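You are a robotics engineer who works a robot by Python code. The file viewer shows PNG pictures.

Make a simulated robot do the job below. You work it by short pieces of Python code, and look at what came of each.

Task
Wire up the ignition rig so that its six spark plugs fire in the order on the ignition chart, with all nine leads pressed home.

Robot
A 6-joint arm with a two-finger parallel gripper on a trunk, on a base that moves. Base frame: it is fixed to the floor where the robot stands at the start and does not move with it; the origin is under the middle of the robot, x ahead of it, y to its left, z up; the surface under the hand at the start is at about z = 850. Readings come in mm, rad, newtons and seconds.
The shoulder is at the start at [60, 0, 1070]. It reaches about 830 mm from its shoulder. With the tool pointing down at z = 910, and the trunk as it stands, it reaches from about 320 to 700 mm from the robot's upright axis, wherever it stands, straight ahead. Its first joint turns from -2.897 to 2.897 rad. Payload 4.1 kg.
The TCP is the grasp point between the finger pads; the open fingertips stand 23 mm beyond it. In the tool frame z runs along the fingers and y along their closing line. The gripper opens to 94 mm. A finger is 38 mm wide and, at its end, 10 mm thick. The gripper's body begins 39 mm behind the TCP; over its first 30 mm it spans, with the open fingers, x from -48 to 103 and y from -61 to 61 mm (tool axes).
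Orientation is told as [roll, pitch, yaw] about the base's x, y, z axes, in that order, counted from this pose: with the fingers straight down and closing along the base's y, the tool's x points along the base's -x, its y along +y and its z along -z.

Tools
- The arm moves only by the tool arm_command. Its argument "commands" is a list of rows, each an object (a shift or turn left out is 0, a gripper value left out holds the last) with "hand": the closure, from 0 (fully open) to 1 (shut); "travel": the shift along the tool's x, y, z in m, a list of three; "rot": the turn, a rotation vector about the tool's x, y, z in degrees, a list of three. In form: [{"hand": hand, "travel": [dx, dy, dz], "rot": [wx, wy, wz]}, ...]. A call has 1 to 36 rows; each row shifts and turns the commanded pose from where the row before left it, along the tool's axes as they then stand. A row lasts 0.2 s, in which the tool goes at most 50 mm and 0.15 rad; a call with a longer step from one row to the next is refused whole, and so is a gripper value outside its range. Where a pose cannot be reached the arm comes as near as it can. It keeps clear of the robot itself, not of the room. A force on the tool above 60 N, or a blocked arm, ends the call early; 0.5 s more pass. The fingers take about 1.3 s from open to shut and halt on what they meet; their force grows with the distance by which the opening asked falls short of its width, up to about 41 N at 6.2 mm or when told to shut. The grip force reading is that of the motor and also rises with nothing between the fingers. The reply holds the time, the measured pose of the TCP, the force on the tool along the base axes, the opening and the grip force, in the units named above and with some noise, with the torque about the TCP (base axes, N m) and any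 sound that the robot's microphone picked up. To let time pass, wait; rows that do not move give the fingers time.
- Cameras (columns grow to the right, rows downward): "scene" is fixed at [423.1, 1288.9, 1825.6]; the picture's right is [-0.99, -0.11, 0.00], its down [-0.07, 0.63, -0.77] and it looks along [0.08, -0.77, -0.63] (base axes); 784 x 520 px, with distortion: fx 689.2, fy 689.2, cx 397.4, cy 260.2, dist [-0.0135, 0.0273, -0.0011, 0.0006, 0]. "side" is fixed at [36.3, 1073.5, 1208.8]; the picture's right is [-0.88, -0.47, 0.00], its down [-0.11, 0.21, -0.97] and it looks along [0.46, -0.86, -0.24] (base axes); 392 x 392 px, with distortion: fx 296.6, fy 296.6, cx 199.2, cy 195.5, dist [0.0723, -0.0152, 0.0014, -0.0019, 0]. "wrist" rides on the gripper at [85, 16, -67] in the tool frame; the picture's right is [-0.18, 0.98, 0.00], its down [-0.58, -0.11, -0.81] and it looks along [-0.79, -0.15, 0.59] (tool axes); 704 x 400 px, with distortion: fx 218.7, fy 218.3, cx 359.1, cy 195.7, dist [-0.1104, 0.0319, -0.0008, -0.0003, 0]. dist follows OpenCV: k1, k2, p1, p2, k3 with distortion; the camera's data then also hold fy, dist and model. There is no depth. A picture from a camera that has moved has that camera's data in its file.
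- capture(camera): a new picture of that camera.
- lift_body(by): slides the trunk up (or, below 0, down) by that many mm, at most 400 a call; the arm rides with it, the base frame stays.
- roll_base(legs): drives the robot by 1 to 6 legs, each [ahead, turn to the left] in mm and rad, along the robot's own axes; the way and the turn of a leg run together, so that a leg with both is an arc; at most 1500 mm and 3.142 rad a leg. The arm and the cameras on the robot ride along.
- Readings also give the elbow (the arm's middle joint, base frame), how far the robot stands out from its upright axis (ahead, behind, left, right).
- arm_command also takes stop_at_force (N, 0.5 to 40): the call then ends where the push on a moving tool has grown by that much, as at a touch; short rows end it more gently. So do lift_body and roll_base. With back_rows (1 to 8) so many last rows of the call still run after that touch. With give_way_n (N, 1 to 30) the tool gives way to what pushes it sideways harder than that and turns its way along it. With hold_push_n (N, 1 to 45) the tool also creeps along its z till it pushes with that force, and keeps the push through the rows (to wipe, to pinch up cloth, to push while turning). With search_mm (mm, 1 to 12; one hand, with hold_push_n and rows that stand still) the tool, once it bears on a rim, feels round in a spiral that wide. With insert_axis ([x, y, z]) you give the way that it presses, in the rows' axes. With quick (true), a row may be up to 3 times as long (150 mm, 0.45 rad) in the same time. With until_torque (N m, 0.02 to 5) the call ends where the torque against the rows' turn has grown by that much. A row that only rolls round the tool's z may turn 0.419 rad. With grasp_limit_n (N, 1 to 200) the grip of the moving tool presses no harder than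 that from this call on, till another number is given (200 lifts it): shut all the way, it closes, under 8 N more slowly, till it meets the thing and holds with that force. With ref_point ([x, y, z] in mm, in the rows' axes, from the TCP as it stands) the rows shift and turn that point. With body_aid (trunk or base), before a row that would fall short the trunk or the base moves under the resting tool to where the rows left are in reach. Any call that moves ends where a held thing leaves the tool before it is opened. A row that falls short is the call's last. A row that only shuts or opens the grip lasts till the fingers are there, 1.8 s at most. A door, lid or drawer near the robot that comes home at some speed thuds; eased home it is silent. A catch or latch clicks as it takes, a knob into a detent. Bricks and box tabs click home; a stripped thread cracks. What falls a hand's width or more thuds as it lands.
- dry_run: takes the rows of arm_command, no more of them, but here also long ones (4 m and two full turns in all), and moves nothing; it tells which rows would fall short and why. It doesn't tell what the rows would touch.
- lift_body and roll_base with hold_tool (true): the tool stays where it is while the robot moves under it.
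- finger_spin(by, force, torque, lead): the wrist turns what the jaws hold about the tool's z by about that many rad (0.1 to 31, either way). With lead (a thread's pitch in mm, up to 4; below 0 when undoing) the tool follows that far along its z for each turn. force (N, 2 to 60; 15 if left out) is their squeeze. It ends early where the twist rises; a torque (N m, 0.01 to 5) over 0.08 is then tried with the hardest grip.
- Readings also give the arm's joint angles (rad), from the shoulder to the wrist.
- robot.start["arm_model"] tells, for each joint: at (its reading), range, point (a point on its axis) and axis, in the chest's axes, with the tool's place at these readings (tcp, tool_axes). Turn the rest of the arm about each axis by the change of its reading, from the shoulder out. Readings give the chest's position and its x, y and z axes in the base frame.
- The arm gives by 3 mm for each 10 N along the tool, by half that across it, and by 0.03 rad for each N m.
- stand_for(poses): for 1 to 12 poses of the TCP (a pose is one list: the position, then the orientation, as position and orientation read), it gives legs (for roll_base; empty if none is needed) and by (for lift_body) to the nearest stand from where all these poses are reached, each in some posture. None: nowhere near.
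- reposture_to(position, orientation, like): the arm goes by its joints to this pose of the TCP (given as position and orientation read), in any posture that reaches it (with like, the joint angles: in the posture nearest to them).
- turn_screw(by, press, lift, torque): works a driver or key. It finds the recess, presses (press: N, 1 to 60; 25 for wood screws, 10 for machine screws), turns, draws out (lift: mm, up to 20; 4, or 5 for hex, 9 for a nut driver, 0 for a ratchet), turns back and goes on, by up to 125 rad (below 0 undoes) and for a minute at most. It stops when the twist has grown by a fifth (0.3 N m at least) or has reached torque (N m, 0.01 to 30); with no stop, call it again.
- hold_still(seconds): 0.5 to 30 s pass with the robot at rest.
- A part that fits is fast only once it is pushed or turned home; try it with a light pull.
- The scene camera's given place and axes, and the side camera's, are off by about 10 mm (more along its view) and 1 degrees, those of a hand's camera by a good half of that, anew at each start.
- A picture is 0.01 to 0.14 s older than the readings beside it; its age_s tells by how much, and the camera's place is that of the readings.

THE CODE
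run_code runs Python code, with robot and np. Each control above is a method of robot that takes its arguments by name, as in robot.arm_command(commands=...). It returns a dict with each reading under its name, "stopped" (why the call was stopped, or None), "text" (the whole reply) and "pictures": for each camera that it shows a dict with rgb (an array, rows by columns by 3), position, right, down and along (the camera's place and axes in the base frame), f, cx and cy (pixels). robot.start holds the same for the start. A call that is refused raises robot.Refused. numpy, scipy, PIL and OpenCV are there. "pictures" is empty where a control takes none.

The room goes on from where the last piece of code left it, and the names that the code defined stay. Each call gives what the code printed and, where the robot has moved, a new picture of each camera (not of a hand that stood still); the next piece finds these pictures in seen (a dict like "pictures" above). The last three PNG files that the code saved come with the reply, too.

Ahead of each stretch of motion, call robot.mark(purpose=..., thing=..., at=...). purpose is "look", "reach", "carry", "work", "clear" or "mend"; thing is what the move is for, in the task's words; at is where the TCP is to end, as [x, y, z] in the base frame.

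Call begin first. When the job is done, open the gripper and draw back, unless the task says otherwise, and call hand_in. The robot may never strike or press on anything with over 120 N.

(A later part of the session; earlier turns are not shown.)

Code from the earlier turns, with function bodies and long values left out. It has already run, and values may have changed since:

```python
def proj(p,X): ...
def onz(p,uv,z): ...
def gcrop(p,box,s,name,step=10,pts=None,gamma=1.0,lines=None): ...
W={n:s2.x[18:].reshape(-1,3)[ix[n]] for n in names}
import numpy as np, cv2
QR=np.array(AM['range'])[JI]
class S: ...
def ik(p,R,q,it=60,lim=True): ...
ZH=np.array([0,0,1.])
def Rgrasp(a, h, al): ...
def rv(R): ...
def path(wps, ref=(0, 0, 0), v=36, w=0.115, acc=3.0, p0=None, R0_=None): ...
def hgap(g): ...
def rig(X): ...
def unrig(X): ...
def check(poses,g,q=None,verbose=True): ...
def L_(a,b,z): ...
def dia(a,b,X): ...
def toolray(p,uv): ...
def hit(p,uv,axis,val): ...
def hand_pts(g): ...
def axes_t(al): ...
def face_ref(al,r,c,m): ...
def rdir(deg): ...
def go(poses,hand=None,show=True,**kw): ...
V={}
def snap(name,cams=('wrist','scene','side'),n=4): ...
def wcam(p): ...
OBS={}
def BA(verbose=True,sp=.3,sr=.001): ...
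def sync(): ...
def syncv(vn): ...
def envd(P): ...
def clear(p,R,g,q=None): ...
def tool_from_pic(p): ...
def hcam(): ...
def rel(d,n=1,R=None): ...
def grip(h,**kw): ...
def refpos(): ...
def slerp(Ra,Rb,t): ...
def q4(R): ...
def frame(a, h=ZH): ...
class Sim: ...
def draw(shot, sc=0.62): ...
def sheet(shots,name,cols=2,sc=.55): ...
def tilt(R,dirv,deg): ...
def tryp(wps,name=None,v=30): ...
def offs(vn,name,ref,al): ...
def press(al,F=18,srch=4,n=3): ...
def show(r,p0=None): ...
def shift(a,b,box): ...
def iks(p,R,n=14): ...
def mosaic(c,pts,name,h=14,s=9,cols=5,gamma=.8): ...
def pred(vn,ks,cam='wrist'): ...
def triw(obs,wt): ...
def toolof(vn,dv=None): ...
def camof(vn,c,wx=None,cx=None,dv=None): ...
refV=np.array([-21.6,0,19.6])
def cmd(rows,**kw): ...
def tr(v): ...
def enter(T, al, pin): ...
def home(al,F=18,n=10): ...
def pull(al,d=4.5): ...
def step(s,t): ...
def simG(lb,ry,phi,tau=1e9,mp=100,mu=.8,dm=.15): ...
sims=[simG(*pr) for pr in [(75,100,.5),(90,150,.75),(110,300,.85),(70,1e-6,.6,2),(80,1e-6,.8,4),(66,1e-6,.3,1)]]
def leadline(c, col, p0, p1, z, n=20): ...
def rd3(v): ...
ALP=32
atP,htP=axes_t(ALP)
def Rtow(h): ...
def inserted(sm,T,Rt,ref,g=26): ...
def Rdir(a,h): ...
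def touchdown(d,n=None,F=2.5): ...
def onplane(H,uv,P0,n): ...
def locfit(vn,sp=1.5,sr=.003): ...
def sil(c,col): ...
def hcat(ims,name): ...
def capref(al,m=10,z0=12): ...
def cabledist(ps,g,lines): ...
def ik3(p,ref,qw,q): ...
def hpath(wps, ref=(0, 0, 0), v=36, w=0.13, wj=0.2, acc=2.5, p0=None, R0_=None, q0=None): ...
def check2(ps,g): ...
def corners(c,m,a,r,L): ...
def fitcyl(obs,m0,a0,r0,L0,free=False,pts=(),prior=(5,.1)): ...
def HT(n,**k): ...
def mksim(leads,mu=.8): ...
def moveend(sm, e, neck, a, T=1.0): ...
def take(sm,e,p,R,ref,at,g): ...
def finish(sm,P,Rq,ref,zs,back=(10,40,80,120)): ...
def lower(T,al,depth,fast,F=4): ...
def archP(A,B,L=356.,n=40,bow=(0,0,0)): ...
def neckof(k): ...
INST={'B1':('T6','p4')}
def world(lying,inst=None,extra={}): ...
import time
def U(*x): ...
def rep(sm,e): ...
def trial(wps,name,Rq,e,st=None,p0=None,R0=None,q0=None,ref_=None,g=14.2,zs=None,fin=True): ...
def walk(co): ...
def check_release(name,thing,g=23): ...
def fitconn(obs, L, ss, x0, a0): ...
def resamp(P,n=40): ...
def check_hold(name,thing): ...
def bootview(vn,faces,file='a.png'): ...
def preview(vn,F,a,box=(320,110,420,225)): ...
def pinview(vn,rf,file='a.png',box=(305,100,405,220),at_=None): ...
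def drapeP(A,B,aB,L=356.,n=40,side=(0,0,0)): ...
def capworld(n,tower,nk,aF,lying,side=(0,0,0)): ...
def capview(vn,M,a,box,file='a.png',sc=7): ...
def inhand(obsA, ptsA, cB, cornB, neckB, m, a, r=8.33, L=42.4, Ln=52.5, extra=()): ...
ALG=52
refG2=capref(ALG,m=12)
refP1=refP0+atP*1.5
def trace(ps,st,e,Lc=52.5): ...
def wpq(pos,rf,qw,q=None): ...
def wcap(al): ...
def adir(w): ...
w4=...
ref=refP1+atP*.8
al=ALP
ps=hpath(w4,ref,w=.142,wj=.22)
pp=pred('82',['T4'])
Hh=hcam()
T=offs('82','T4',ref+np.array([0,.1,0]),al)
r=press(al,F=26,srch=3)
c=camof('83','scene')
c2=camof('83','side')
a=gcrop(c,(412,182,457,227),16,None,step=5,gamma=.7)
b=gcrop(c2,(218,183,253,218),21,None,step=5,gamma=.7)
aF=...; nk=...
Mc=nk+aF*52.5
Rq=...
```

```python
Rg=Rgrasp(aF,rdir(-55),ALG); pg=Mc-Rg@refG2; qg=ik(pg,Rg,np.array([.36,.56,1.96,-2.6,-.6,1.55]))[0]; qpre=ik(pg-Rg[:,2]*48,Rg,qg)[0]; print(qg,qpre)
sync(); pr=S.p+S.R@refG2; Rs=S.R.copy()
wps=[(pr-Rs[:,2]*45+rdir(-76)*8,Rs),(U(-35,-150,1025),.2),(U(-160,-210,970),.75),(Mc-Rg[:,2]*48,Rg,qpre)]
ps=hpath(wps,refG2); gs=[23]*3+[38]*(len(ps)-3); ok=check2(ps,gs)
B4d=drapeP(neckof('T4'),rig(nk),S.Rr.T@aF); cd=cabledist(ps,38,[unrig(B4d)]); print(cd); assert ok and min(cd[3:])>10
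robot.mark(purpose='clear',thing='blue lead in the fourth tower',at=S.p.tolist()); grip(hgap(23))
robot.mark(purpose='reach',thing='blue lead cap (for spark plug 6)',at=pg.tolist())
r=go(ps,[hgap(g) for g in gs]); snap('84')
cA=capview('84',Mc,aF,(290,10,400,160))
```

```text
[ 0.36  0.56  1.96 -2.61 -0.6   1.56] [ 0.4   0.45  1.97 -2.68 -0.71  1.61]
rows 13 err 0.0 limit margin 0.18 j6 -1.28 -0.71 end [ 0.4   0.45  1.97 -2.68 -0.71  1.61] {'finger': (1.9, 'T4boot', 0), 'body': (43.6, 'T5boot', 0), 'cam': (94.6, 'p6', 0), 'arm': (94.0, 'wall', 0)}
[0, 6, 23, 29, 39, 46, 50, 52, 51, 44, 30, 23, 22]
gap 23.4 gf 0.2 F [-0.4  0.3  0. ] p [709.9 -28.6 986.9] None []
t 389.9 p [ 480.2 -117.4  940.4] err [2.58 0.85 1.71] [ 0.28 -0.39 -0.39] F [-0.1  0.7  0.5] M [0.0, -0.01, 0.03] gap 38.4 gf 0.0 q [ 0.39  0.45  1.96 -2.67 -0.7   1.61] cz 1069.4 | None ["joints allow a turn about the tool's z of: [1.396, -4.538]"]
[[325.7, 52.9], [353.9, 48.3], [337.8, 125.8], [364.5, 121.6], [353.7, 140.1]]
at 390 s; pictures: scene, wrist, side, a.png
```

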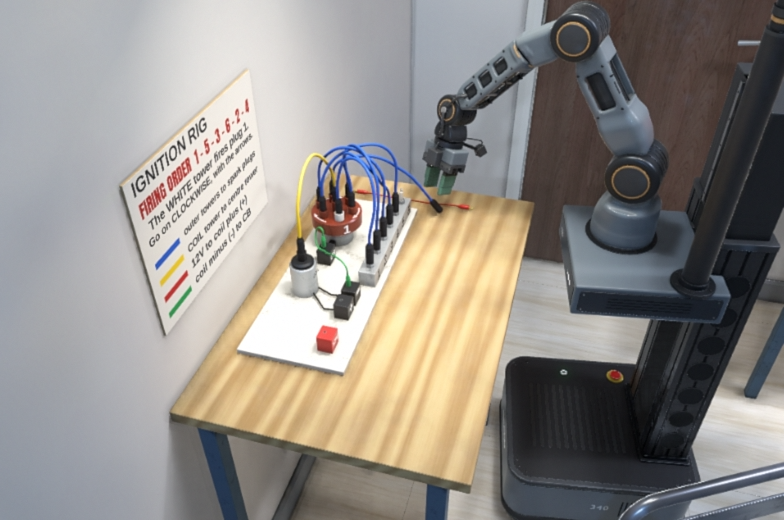

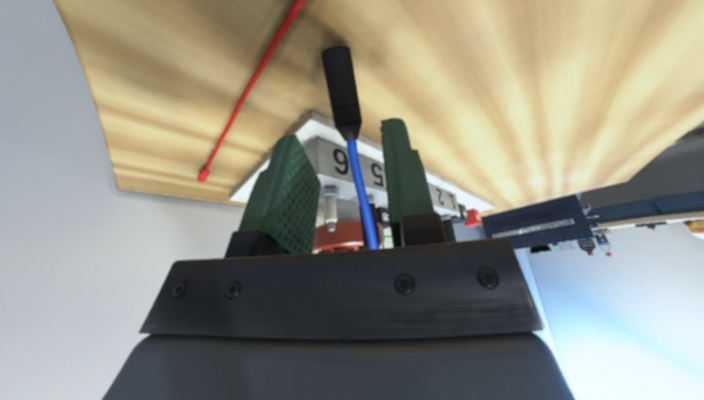

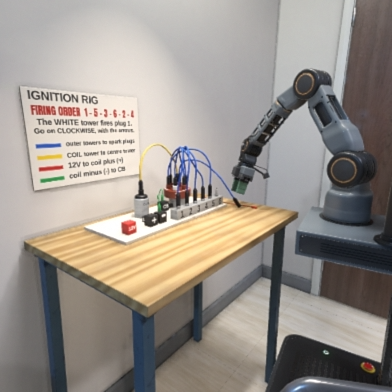

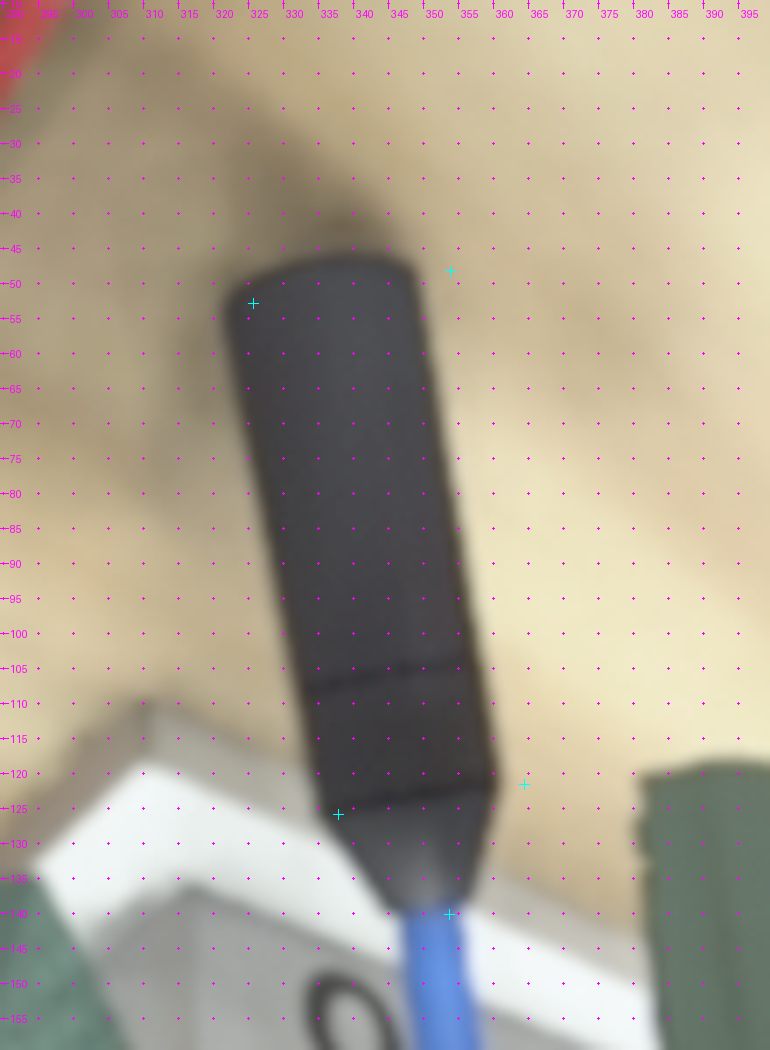

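```python
cs,cd_=camof('83','scene'),camof('83','side')
ptsF=[(cA,52.5,np.array((351,139.3)),.6),(cs,52.5,np.array((431,199.7)),.7),(cd_,52.5,np.array((233.4,197.3)),.7),(cs,0,np.array((440,210.5)),.8),(cd_,0,np.array((239.4,206)),.7)]
obsF=[(cA,[(321,53.3),(349.3,48.5),(334.8,125),(361,120.8)])]
m,a2,_,_=fitcyl(obsF,Mc,aF,8.33,42.4,pts=ptsF,prior=(5,.2)); print(rig(m),S.Rr.T@a2)
Rg=Rgrasp(a2,rdir(-55),ALG); print(np.degrees(rv(S.R.T@Rg)),S.R.T@(m-Rg@refG2-S.p))
sync(); ps=path([(m-Rg[:,2]*26,Rg),(m,Rg)],refG2,v=16); check(ps,30); cl=clear(*ps[-1],30); assert min(x[0] for x in cl)>3
robot.mark(purpose='reach',thing='blue lead cap (for spark plug 6)',at=(m-Rg@refG2).tolist())
r=go(ps,hgap(30)); snap('85',('wrist',))
cB=capview('85',m,a2,(290,70,400,235),sc=6.5)
```

```text
fit rms 0.40
[-201.51 -181.72  852.81] [-0.34 -0.45 -0.83]
[ 1.15 -0.06 -0.75] [ 3.82 -0.51 49.48]
rows 7 ikerr 0.0 max dq 0.03 qmin [ 0.37  0.45  1.97 -2.66 -0.7   1.52] qmax [ 0.39  0.56  1.98 -2.59 -0.58  1.6 ] end [ 0.37  0.56  1.97 -2.59 -0.58  1.52] {'finger': (13.4, 'table', 6), 'body': (49.1, 'p6', 6), 'cam': (67.9, 'table', 6), 'arm': (124.8, 'p6', 6)}
t 391.5 p [ 486.2 -109.7  889.5] err [-0.92 -1.46 -2.62] [-0.09  0.1   0.02] F [0.2 0.1 0.2] M [-0.01, -0.01, -0.03] gap 30.3 gf 0.1 q [ 0.37  0.56  1.97 -2.59 -0.57  1.52] cz 1069.4 | None ["joints allow a turn about the tool's z of: [1.396, -4.538]"]
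[[316.9, 109.5], [353.4, 104.0], [333.2, 198.9], [366.4, 193.5], [352.9, 214.7]]
at 392 s; pictures: scene, wrist, side, a.png
```

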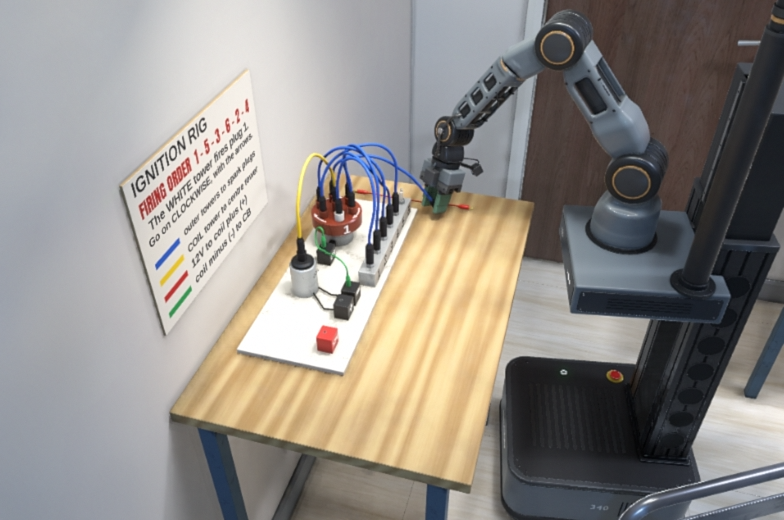

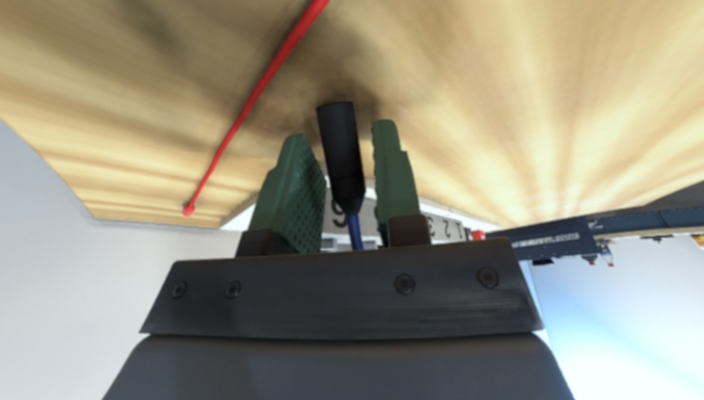

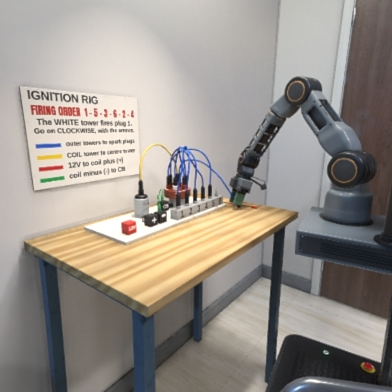

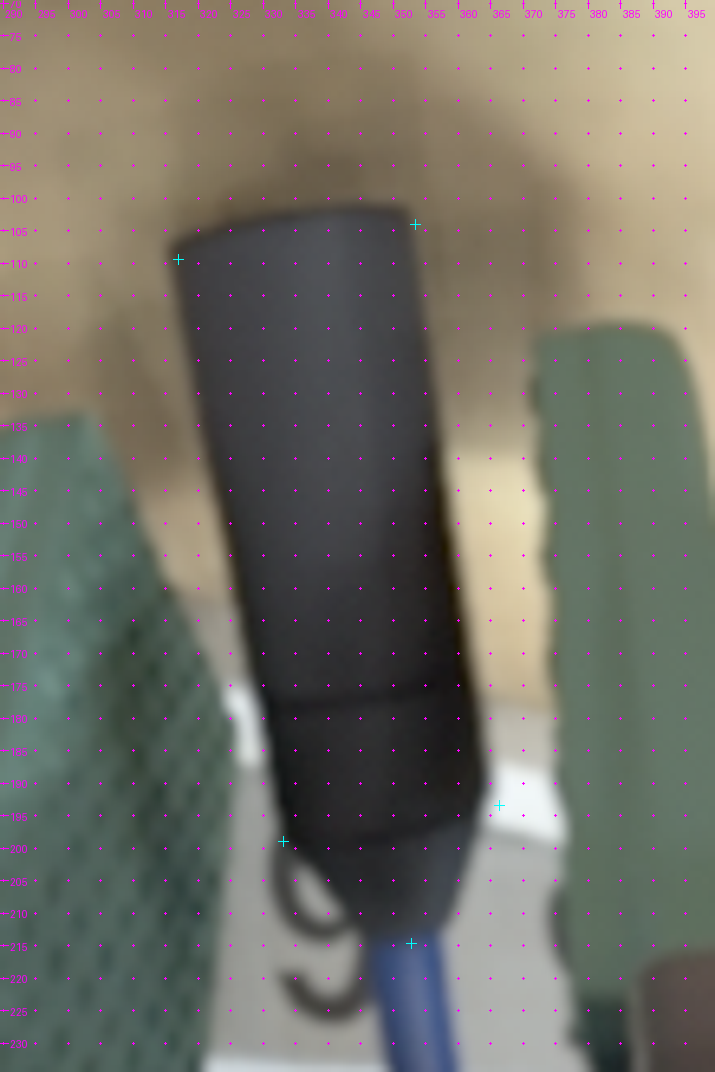

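```python
mt,att,al=inhand(obsF,ptsF,cB,[(315.3,107),(352.3,101.8),(332.3,195.5),(365,191)],(351.7,213.3),m,a2)
assert abs(mt[1])<2.5
grip(1.0); assert 15.5<S.gap<17; ref=mt*[1,0,1]; at,ht=axes_t(al); snap('86',('wrist',))
Hh=hcam(); gcrop(V['86']['wrist'],(290,70,400,235),4,'b.png',step=5,pts=list(corners(Hh,ref,at,8.33,42.4))+[proj(Hh,ref-at*52.5)],gamma=.6)
Rq=Rgrasp(-ZH,rdir(-45),al); sync()
w5=[(m+rd3([.12,.12,1])*50,.15),(U(-165,-155,962),.55),(U(-124,-129,970),.92),(W['p6']+ZH*11,Rq,np.array([.4,.5,1.95,-1.7,-.75,.9]))]
ps=hpath(w5,ref); assert check2(ps,16.5); print([rig(p+R@ref).round().tolist() for p,R in ps])
robot.mark(purpose='carry',thing='blue lead cap to spark plug 6',at=(W['p6']-Rq@ref).tolist())
r=go(ps); snap('87')
pp=pred('87',['p6','p6c']); print({k:v.round(1).tolist() for k,v in pp.items()})
Hh=hcam(); gcrop(V['87']['wrist'],(270,20,400,130),7,'a.png',step=5,pts=list(pp.values())+[proj(Hh,ref)],gamma=.9)
```

```text
rms 0.60 play [0.18 0.73 0.91] in hand [25.05  0.02 31.52] [0.79 0.   0.61] 52.41856186510037
gap 16.4 gf 40.9 F [0.8 0.3 0.1] p [ 486.1 -109.6  889.5] None []
rows 9 err 0.0 limit margin 0.29 j6 -0.75 -0.57 end [ 0.4   0.47  1.97 -1.68 -0.75  0.94] {'finger': (17.5, 'table', 0), 'body': (52.2, 'p6', 0), 'cam': (71.0, 'table', 0), 'arm': (129.6, 'p6', 0)}
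[[-202.0, -182.0, 858.0], [-200.0, -180.0, 877.0], [-194.0, -175.0, 908.0], [-183.0, -167.0, 938.0], [-169.0, -157.0, 960.0], [-148.0, -144.0, 967.0], [-125.0, -130.0, 970.0], [-118.0, -125.0, 956.0], [-117.0, -124.0, 950.0]]
t 394.5 p [560.9 -79.1 990. ] err [0.33 2.58 1.13] [-0.19 -0.22  0.18] F [-0.7 -0.1 -1.2] M [0.0, -0.03, 0.01] gap 16.4 gf 40.9 q [ 0.4   0.47  1.97 -1.68 -0.75  0.93] cz 1069.4 | None ["joints allow a turn about the tool's z of: [1.92, -3.84]"]
{'p6': [324.6, 76.3], 'p6c': [321.3, 55.9]}
at 395 s; pictures: scene, wrist, side, b.png, a.png
```

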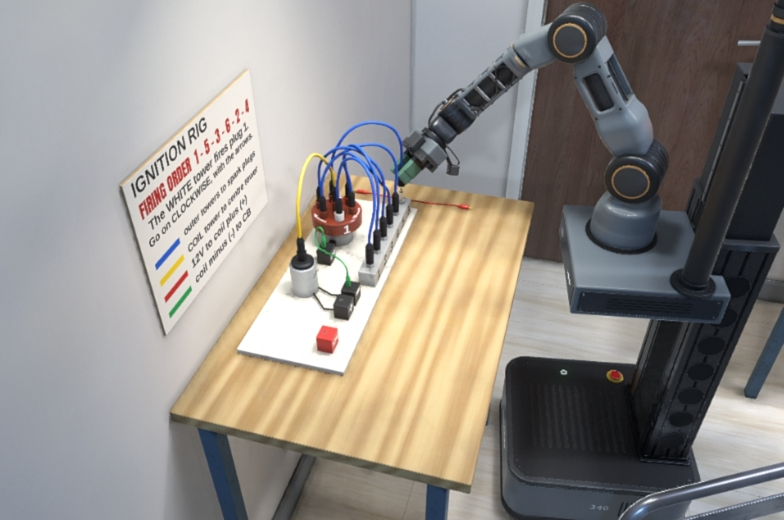

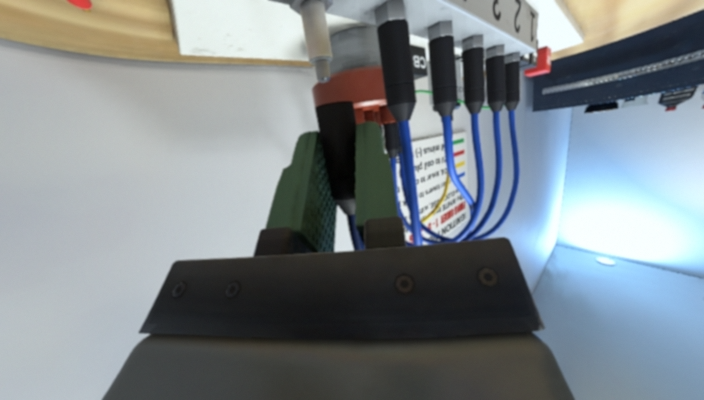

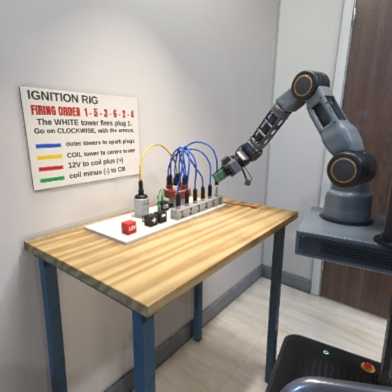

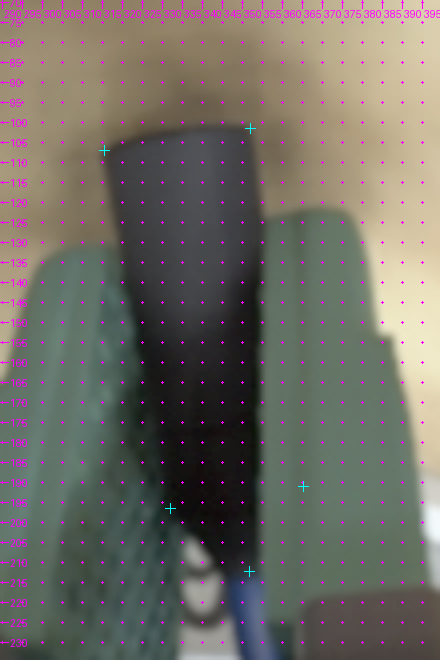

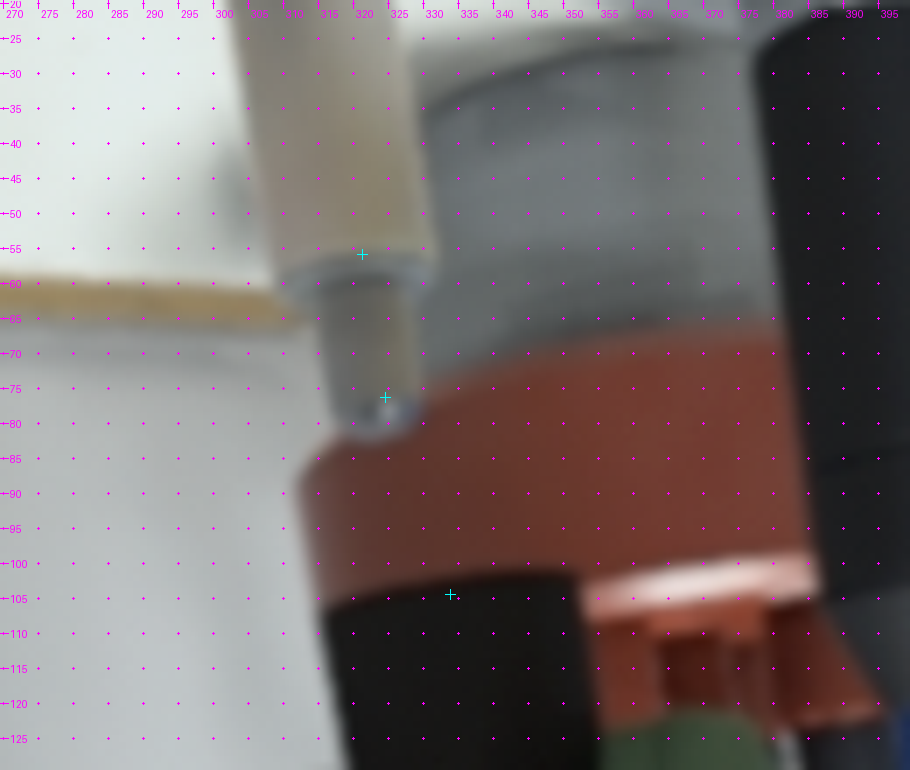

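```python
OBS[('87','wrist')]={'p6':(323.5,79),'p6c':(320.4,59)}
locfit('87',sp=2); T=offs('87','p6',ref,al)
robot.mark(purpose='work',thing='blue lead cap onto spark plug 6',at=(S.p+S.R@T-ZH*31.5).tolist())
sync(); lower(T,al,9,-2); r=press(al,F=26,srch=3)
if 'snap' in r['text']: check_hold('p6','blue lead cap on spark plug 6')
print(rig(S.p+S.R@ref),S.q); snap('88')
c=camof('88','scene'); gcrop(c,(345,175,485,225),11,'a.png',step=5,gamma=.8)
for n in ['refG','atG','refV','htG','alG','psG','XYG','ZG']:
    print(n,str(globals().get(n))[:200])
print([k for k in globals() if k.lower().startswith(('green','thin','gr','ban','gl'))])
```

```text
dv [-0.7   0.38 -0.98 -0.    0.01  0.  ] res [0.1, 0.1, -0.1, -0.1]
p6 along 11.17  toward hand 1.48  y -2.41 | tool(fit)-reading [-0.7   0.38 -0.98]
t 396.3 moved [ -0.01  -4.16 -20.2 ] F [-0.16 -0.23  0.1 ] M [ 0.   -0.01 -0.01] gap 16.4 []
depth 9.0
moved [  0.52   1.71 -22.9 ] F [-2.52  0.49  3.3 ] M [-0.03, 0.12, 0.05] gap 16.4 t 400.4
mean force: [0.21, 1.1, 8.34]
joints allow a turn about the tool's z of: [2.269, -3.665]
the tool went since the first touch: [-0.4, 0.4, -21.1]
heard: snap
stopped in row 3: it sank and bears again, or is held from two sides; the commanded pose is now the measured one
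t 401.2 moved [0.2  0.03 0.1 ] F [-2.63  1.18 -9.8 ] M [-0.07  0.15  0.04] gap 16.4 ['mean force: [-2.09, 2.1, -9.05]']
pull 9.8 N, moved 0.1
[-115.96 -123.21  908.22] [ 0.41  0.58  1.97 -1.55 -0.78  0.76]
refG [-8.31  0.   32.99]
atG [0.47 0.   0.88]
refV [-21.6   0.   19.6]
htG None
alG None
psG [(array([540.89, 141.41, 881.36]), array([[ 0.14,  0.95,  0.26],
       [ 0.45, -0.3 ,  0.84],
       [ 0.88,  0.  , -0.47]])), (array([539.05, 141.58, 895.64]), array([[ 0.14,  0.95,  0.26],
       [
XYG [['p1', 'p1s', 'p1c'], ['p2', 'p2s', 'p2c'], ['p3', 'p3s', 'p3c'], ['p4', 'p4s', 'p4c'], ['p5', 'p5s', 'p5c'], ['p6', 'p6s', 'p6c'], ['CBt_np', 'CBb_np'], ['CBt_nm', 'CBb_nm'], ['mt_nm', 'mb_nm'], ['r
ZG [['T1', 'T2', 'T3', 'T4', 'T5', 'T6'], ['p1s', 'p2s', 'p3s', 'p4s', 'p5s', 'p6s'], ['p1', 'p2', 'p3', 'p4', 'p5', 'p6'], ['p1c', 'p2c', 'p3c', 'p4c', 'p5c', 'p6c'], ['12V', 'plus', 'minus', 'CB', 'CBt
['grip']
at 401 s; pictures: scene, wrist, side, a.png
```

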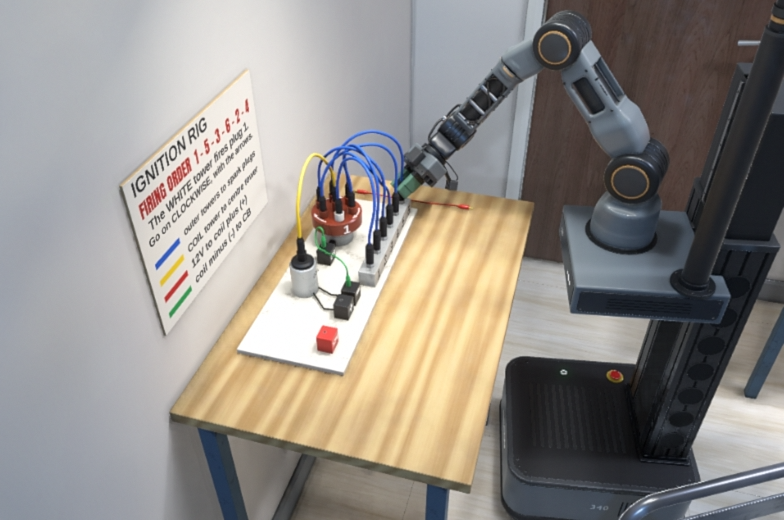

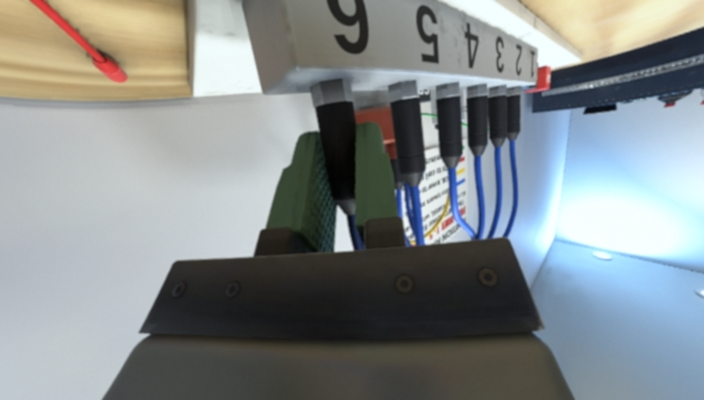

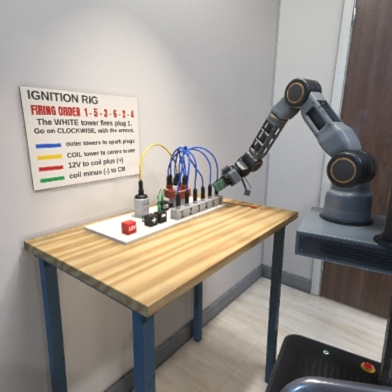

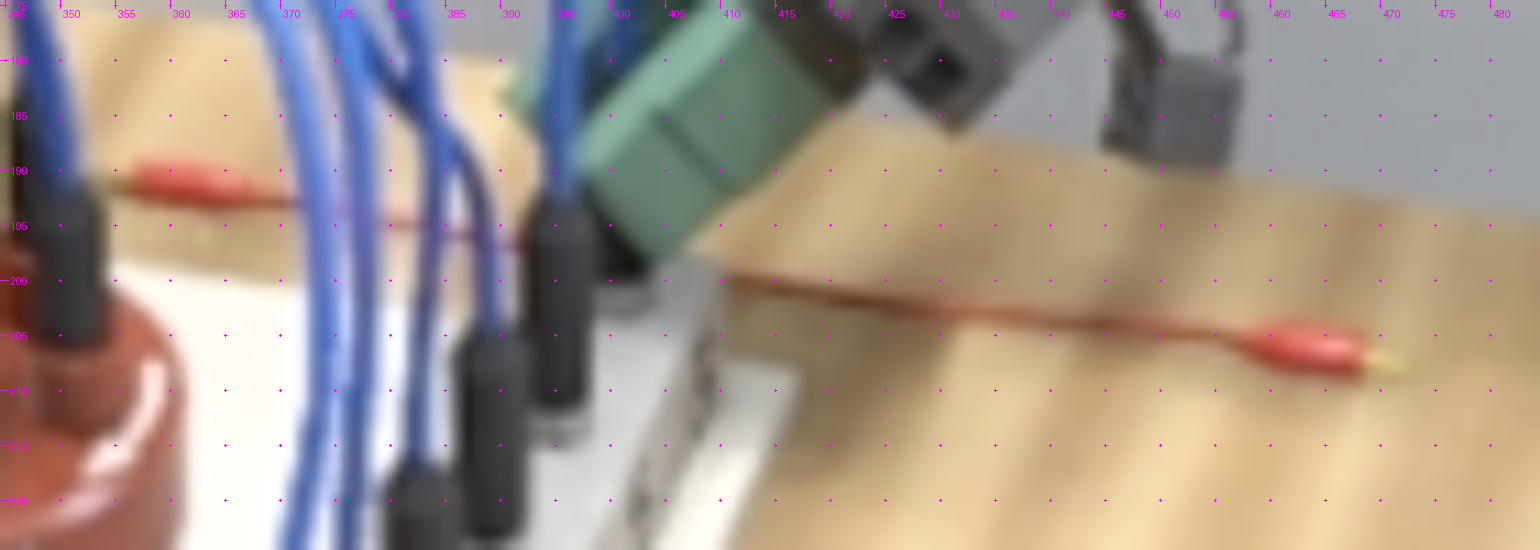

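```python
INST['B4']=('T4','p6')
c=camof('88','scene')
for nm,px in [('Rn face',(468.5,206.8)),('Rn neck',(456.7,205.6)),('Rn tip',(472.6,207.3)),('Rf face',(356.7,191)),('Rf neck',(367.5,192.3))]: print(nm,rig(onz(c,np.array(px),855.7)))
print(type(sims),str(sims)[:300]); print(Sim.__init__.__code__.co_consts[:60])
print(refV,face_ref(-89,5,0,3),axes_t(-89))
ALV=-89; atV,htV=axes_t(ALV)
Ff=U(20,-207,855.7); Rpk=Rgrasp(rd3([1,0,0]),ZH,ALV); print('Rf',np.round(iks(Ff-Rpk@refV,Rpk),2).tolist())
Rn_=Rgrasp(rd3([-1,0,0]),ZH,ALV); print('Rn',np.round(iks(U(-272,-210,855.7)-Rn_@refV,Rn_),2).tolist())
for k in ('plus','12V'):
  for hh in (-25,-15,-5,5,20):
    R=Rgrasp(-ZH,rdir(hh),ALV); p=W[k]-R@refV; o=iks(p,R,12); print(k,hh,np.round(o,2).tolist(),clear(p,R,20,o[0] if o else None))
```

```text
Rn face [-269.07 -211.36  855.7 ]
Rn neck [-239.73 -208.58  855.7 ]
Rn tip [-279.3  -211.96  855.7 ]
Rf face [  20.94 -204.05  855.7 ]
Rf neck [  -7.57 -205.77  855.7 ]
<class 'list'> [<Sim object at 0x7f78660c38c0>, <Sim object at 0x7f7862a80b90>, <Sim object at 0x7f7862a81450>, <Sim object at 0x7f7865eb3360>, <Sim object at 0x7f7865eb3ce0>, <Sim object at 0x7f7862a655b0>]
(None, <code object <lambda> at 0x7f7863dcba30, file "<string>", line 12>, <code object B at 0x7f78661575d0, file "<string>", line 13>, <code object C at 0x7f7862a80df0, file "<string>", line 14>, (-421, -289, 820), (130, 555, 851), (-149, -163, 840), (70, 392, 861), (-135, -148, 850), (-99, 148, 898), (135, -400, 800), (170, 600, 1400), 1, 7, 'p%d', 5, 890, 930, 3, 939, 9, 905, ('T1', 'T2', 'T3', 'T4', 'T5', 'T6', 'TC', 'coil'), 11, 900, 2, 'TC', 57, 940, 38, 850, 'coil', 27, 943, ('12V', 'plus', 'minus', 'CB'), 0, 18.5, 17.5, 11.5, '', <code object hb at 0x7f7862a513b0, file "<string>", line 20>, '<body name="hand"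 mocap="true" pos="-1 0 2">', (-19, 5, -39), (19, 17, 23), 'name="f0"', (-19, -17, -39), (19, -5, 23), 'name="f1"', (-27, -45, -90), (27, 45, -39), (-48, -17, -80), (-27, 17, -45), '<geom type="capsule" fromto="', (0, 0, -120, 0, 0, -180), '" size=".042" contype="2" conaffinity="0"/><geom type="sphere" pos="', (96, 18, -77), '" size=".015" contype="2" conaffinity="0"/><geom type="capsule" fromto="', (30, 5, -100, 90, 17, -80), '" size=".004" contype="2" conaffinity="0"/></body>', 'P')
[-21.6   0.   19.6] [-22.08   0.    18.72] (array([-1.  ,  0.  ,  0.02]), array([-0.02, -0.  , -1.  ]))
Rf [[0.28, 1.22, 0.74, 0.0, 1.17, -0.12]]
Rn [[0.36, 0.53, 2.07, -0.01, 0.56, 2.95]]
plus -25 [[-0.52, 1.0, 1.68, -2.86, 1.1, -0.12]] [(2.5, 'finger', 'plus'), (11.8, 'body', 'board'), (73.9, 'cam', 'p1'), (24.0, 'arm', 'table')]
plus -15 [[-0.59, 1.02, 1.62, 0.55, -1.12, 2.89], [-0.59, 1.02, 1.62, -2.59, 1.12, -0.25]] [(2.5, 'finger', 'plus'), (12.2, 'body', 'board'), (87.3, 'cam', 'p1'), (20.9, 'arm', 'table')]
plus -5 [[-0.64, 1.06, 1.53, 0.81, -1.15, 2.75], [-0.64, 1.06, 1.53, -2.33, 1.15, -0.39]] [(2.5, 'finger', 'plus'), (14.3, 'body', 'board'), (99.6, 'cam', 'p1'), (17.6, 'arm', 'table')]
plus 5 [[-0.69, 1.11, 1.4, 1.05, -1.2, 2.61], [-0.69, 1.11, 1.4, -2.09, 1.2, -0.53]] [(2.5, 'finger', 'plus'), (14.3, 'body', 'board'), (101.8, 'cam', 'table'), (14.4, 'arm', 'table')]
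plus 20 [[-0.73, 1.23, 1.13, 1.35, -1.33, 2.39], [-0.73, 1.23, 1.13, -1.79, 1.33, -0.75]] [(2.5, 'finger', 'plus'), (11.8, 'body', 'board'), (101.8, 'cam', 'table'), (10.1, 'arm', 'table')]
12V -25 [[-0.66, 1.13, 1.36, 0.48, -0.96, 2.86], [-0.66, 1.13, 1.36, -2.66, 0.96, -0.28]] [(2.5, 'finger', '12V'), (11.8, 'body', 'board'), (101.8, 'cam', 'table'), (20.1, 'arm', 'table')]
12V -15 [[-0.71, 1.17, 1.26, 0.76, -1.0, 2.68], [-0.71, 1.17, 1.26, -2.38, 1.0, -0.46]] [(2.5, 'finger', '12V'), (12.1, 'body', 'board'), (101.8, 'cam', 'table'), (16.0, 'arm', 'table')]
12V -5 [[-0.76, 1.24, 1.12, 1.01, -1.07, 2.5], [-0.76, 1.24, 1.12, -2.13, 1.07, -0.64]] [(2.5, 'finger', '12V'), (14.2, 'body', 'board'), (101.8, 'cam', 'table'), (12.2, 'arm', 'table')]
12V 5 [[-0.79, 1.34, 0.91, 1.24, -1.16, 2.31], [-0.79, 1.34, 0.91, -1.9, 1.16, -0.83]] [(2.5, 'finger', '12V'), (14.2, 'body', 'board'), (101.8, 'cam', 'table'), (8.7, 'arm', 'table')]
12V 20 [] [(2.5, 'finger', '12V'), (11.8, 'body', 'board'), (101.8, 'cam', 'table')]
at 401 s; pictures: none, as the robot has not moved
```

```python
print({k:v for k,v in sims[-1].L[list(sims[-1].L)[0]].items() if k!='P' and np.size(v)<4 and not isinstance(v,(list,))} ,sims[-1].phi)
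ALV=-87; atV,htV=axes_t(ALV); refV=face_ref(ALV,5,0,3); print(refV)
def thin(P,lb=75,phi=.7,mp=100):
    s_=Sim({'R':dict(P=P,ends=('ban','ban'),r=1.6,rho=.03,L=233.,lb=lb,mp=mp)},seg=16,mu=.8,dm=.15); s_.phi=phi; s_.tau=3; s_.hand(S.p+[0,0,600],S.R,10); s_.step(.05); return s_
PR=np.linspace([-7.5,-205.7,855.5],[-240.5,-208.6,855.5],20)
Ff=U(21,-205,855.7); aR=rd3([1,.05,0]); Rpk=Rgrasp(aR,ZH,ALV); ppk=Ff-Rpk@refV; qpk=ik(ppk,Rpk,np.array([0.28,1.22,0.74,0,1.17,-0.12]))[0]
Rq=Rgrasp(-ZH,rdir(-14),ALV); qq=ik(W['plus']-Rq@refV,Rq,np.array([-0.59,1.02,1.62,-2.59,1.12,-0.25]))[0]; print(qpk,qq,clear(W['plus']-Rq@refV,Rq,18,qq))
def adirV(w): return (S.Rr.T@w[1]@atV).round(2),(S.Rr.T@w[1]@htV).round(2),w[2].round(2)
wR=[(U(15,-207,910),Rpk,qpk),wpq(U(-95,-225,1075),refV,(-.3,1.1,-.15),qpk),wpq(U(-235,-120,1135),refV,(-1.0,1.0,-.1),qpk),wpq(U(-245,140,1140),refV,(-1.8,1.0,0),qpk),wpq(U(-235,300,1115),refV,(-2.3,1.0,.1),qpk),
    (U(-165,280,1000),tilt(Rq,rdir(70),20),qq),(U(-103,249,935),tilt(Rq,rdir(70),4),qq),(W['plus']+ZH*19,Rq,qq)]
for w in wR[1:5]: print(adirV(w))
sm=thin(PR); take(sm,'RA',ppk,Rpk,refV,atV,9.1); st0=sm.save(); L0={'R':sm.line('R')[0].copy()}
t0=time.time(); ps,sh=trial(wR,'plus',Rq,'RB',st0,ppk,Rpk,qpk,ref_=refV,g=9.1,zs=(19,19,14,8,3,0,0)); print(time.time()-t0); sheet(sh,'a.png'); print(S.Qplan[::3].round(2))
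print(trace(ps,st0,'RB',40))
```

```text
{'ends': ('ban', 'ban'), 'r': 1.6, 'lb': 66, 'mp': 100, 'rho': 0.03, 'ry': 1e-06, 'N': 15, 'h': 15.800316452527145} 0.3
[-22.15   0.    20.15]
[ 0.28  1.18  0.81  0.01  1.1  -0.17] [-0.59  1.01  1.62 -2.55  1.08 -0.28] [(3.0, 'finger', 'plus'), (15.5, 'body', 'board'), (89.3, 'cam', 'p1'), (27.7, 'arm', 'table')]
(array([0.98, 0.18, 0.02]), array([-0.07,  0.28,  0.96]), array([ 0.25,  0.43,  1.48, -0.3 ,  1.1 , -0.15]))
(array([ 0.63,  0.74, -0.22]), array([-0.48,  0.6 ,  0.64]), array([-0.2 , -0.17,  2.2 , -1.  ,  1.  , -0.1 ]))
(array([-0.04,  0.77, -0.64]), array([-0.98,  0.09,  0.16]), array([-0.77,  0.04,  2.22, -1.8 ,  1.  ,  0.  ]))
(array([-0.15,  0.59, -0.79]), array([-0.95, -0.31, -0.05]), array([-0.86,  0.39,  1.97, -2.3 ,  1.  ,  0.1 ]))
rows 42 err 0.0 limit margin 0.27 j6 1.0 1.16 end [-0.59  0.96  1.65 -2.54  1.06 -0.29] {'finger': (7.3, 'table', 0), 'body': (33.0, 'minus', 41), 'cam': (45.9, 'p6', 0), 'arm': (46.3, 'table', 41)}
RB neck [-133.  232.  877.] dir [-0.81  0.29 -0.51] moved {}
RB neck [-133.  229.  865.] dir [-0.97  0.21  0.09] moved {}
6.359761953353882
[[ 0.29  1.17  0.81  0.01  1.11 -0.17]
 [ 0.29  0.93  0.98 -0.02  1.16 -0.17]
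 [ 0.27  0.59  1.32 -0.18  1.12 -0.16]
 [ 0.19  0.24  1.7  -0.48  1.07 -0.14]
 [ 0.   -0.03  2.01 -0.76  1.02 -0.12]
 [-0.21 -0.17  2.2  -1.01  1.   -0.1 ]
 [-0.42 -0.18  2.28 -1.26  1.   -0.07]
 [-0.62 -0.11  2.29 -1.51  1.   -0.04]
 [-0.77  0.05  2.22 -1.81  1.    0.  ]
 [-0.85  0.25  2.08 -2.15  1.    0.07]
 [-0.84  0.46  1.93 -2.31  1.02 -0.07]
 [-0.82  0.56  1.88 -2.31  1.06 -0.42]
 [-0.79  0.71  1.8  -2.32  1.09 -0.76]
 [-0.63  0.9   1.68 -2.49  1.06 -0.43]]
[[-279, -209, 858], [-278, -209, 858], [-276, -209, 857], [-275, -209, 856], [-275, -208, 854], [-275, -208, 852], [-273, -208, 851], [-266, -212, 850], [-256, -218, 850], [-236, -231, 849], [-210, -246, 857], [-238, -239, 867], [-280, -219, 876], [-287, -207, 883], [-277, -202, 887], [-278, -191, 892], [-282, -174, 896], [-275, -155, 900], [-262, -135, 904], [-255, -112, 909], [-249, -84, 913], [-241, -53, 918], [-231, -20, 922], [-223, 17, 926], [-216, 55, 931], [-215, 91, 933], [-210, 131, 933], [-202, 175, 931], [-196, 216, 924], [-189, 252, 906], [-175, 251, 898], [-166, 231, 894], [-165, 233, 886], [-162, 247, 877], [-151, 251, 866], [-143, 249, 859], [-144, 249, 859], [-145, 249, 860], [-153, 253, 860], [-165, 246, 857], [-167, 243, 856], [-168, 242, 855]]
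at 401 s; pictures: a.png
```

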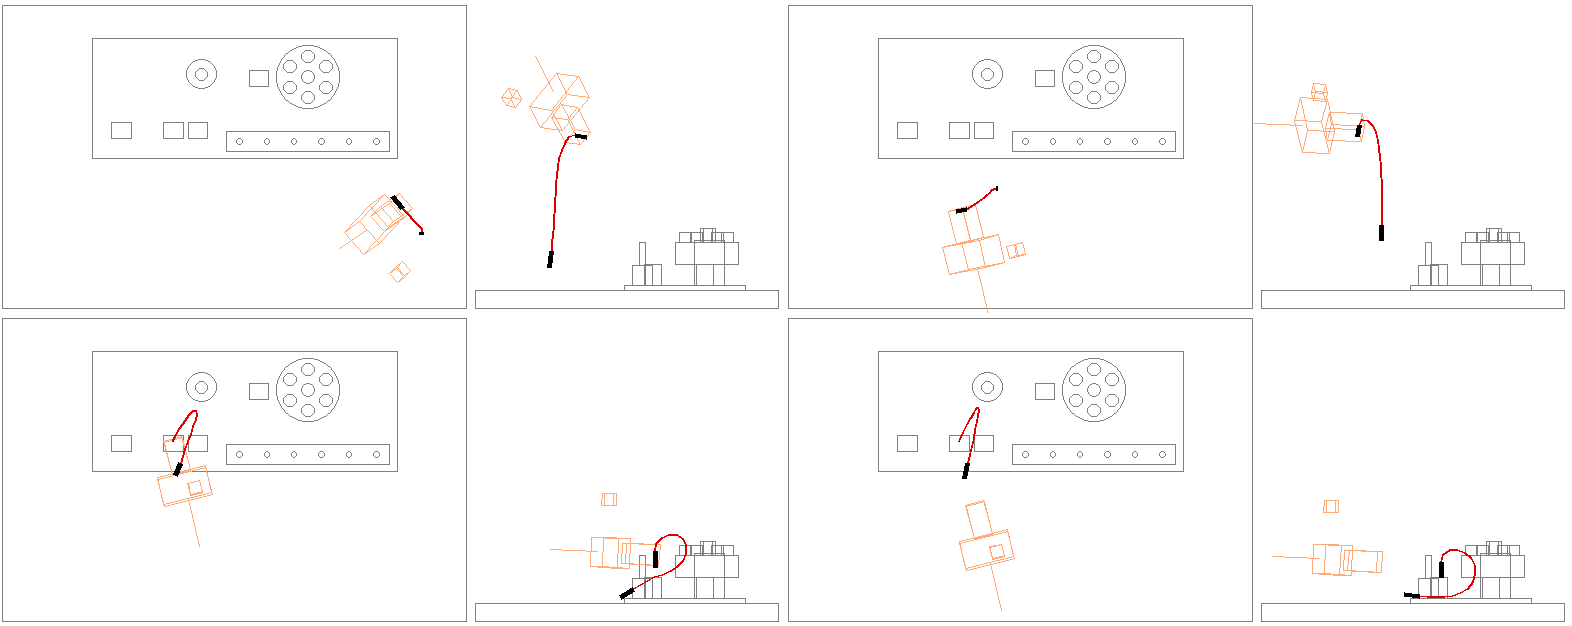

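```python
import inspect
snap('89')
gcrop(V['89']['scene'],(150,60,650,400),2.4,'a.png',step=0)
gcrop(V['89']['side'],(0,0,392,392),2.4,'b.png',step=0)
gcrop(V['89']['wrist'],(0,0,704,400),1.6,'c.png',step=0)
print(S.p,S.q,S.cp, S.Rr, rig(S.p))
print(QR)
print(PR)
import types
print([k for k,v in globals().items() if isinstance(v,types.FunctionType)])
```

```text
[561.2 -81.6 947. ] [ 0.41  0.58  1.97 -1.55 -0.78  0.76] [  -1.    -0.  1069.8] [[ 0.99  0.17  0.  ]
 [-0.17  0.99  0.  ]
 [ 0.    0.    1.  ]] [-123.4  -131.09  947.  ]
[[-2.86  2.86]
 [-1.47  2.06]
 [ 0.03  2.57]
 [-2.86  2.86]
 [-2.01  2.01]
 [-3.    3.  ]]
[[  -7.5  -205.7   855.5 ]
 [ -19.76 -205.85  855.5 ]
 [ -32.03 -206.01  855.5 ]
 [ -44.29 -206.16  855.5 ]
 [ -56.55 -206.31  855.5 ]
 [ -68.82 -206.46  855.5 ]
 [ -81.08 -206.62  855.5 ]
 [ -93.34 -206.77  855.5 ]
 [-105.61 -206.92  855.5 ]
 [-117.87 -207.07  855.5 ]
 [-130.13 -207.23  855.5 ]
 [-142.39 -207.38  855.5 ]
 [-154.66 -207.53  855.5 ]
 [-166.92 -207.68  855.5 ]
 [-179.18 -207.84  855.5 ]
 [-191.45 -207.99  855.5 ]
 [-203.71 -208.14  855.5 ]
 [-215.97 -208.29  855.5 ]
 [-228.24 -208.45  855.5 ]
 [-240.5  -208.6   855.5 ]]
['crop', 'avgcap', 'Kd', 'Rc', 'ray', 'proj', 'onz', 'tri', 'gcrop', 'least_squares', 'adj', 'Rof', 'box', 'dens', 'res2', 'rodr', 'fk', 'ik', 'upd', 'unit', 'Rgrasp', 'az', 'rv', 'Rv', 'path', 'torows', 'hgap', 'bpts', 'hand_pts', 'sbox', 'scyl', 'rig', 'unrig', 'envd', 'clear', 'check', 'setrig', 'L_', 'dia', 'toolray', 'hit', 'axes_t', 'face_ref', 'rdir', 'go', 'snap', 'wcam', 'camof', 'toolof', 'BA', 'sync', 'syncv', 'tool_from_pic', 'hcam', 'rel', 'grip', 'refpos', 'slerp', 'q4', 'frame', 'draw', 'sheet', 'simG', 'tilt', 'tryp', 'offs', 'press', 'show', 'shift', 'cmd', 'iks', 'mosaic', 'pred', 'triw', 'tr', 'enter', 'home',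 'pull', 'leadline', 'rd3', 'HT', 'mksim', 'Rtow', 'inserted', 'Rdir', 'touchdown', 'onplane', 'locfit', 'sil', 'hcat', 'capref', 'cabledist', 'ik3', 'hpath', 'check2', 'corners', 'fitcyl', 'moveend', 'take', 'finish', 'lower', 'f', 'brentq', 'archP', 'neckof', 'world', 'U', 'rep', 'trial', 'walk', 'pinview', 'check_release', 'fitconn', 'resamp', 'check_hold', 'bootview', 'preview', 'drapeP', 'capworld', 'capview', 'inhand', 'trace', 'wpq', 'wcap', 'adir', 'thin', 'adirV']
at 401 s; pictures: a.png, b.png, c.png
```

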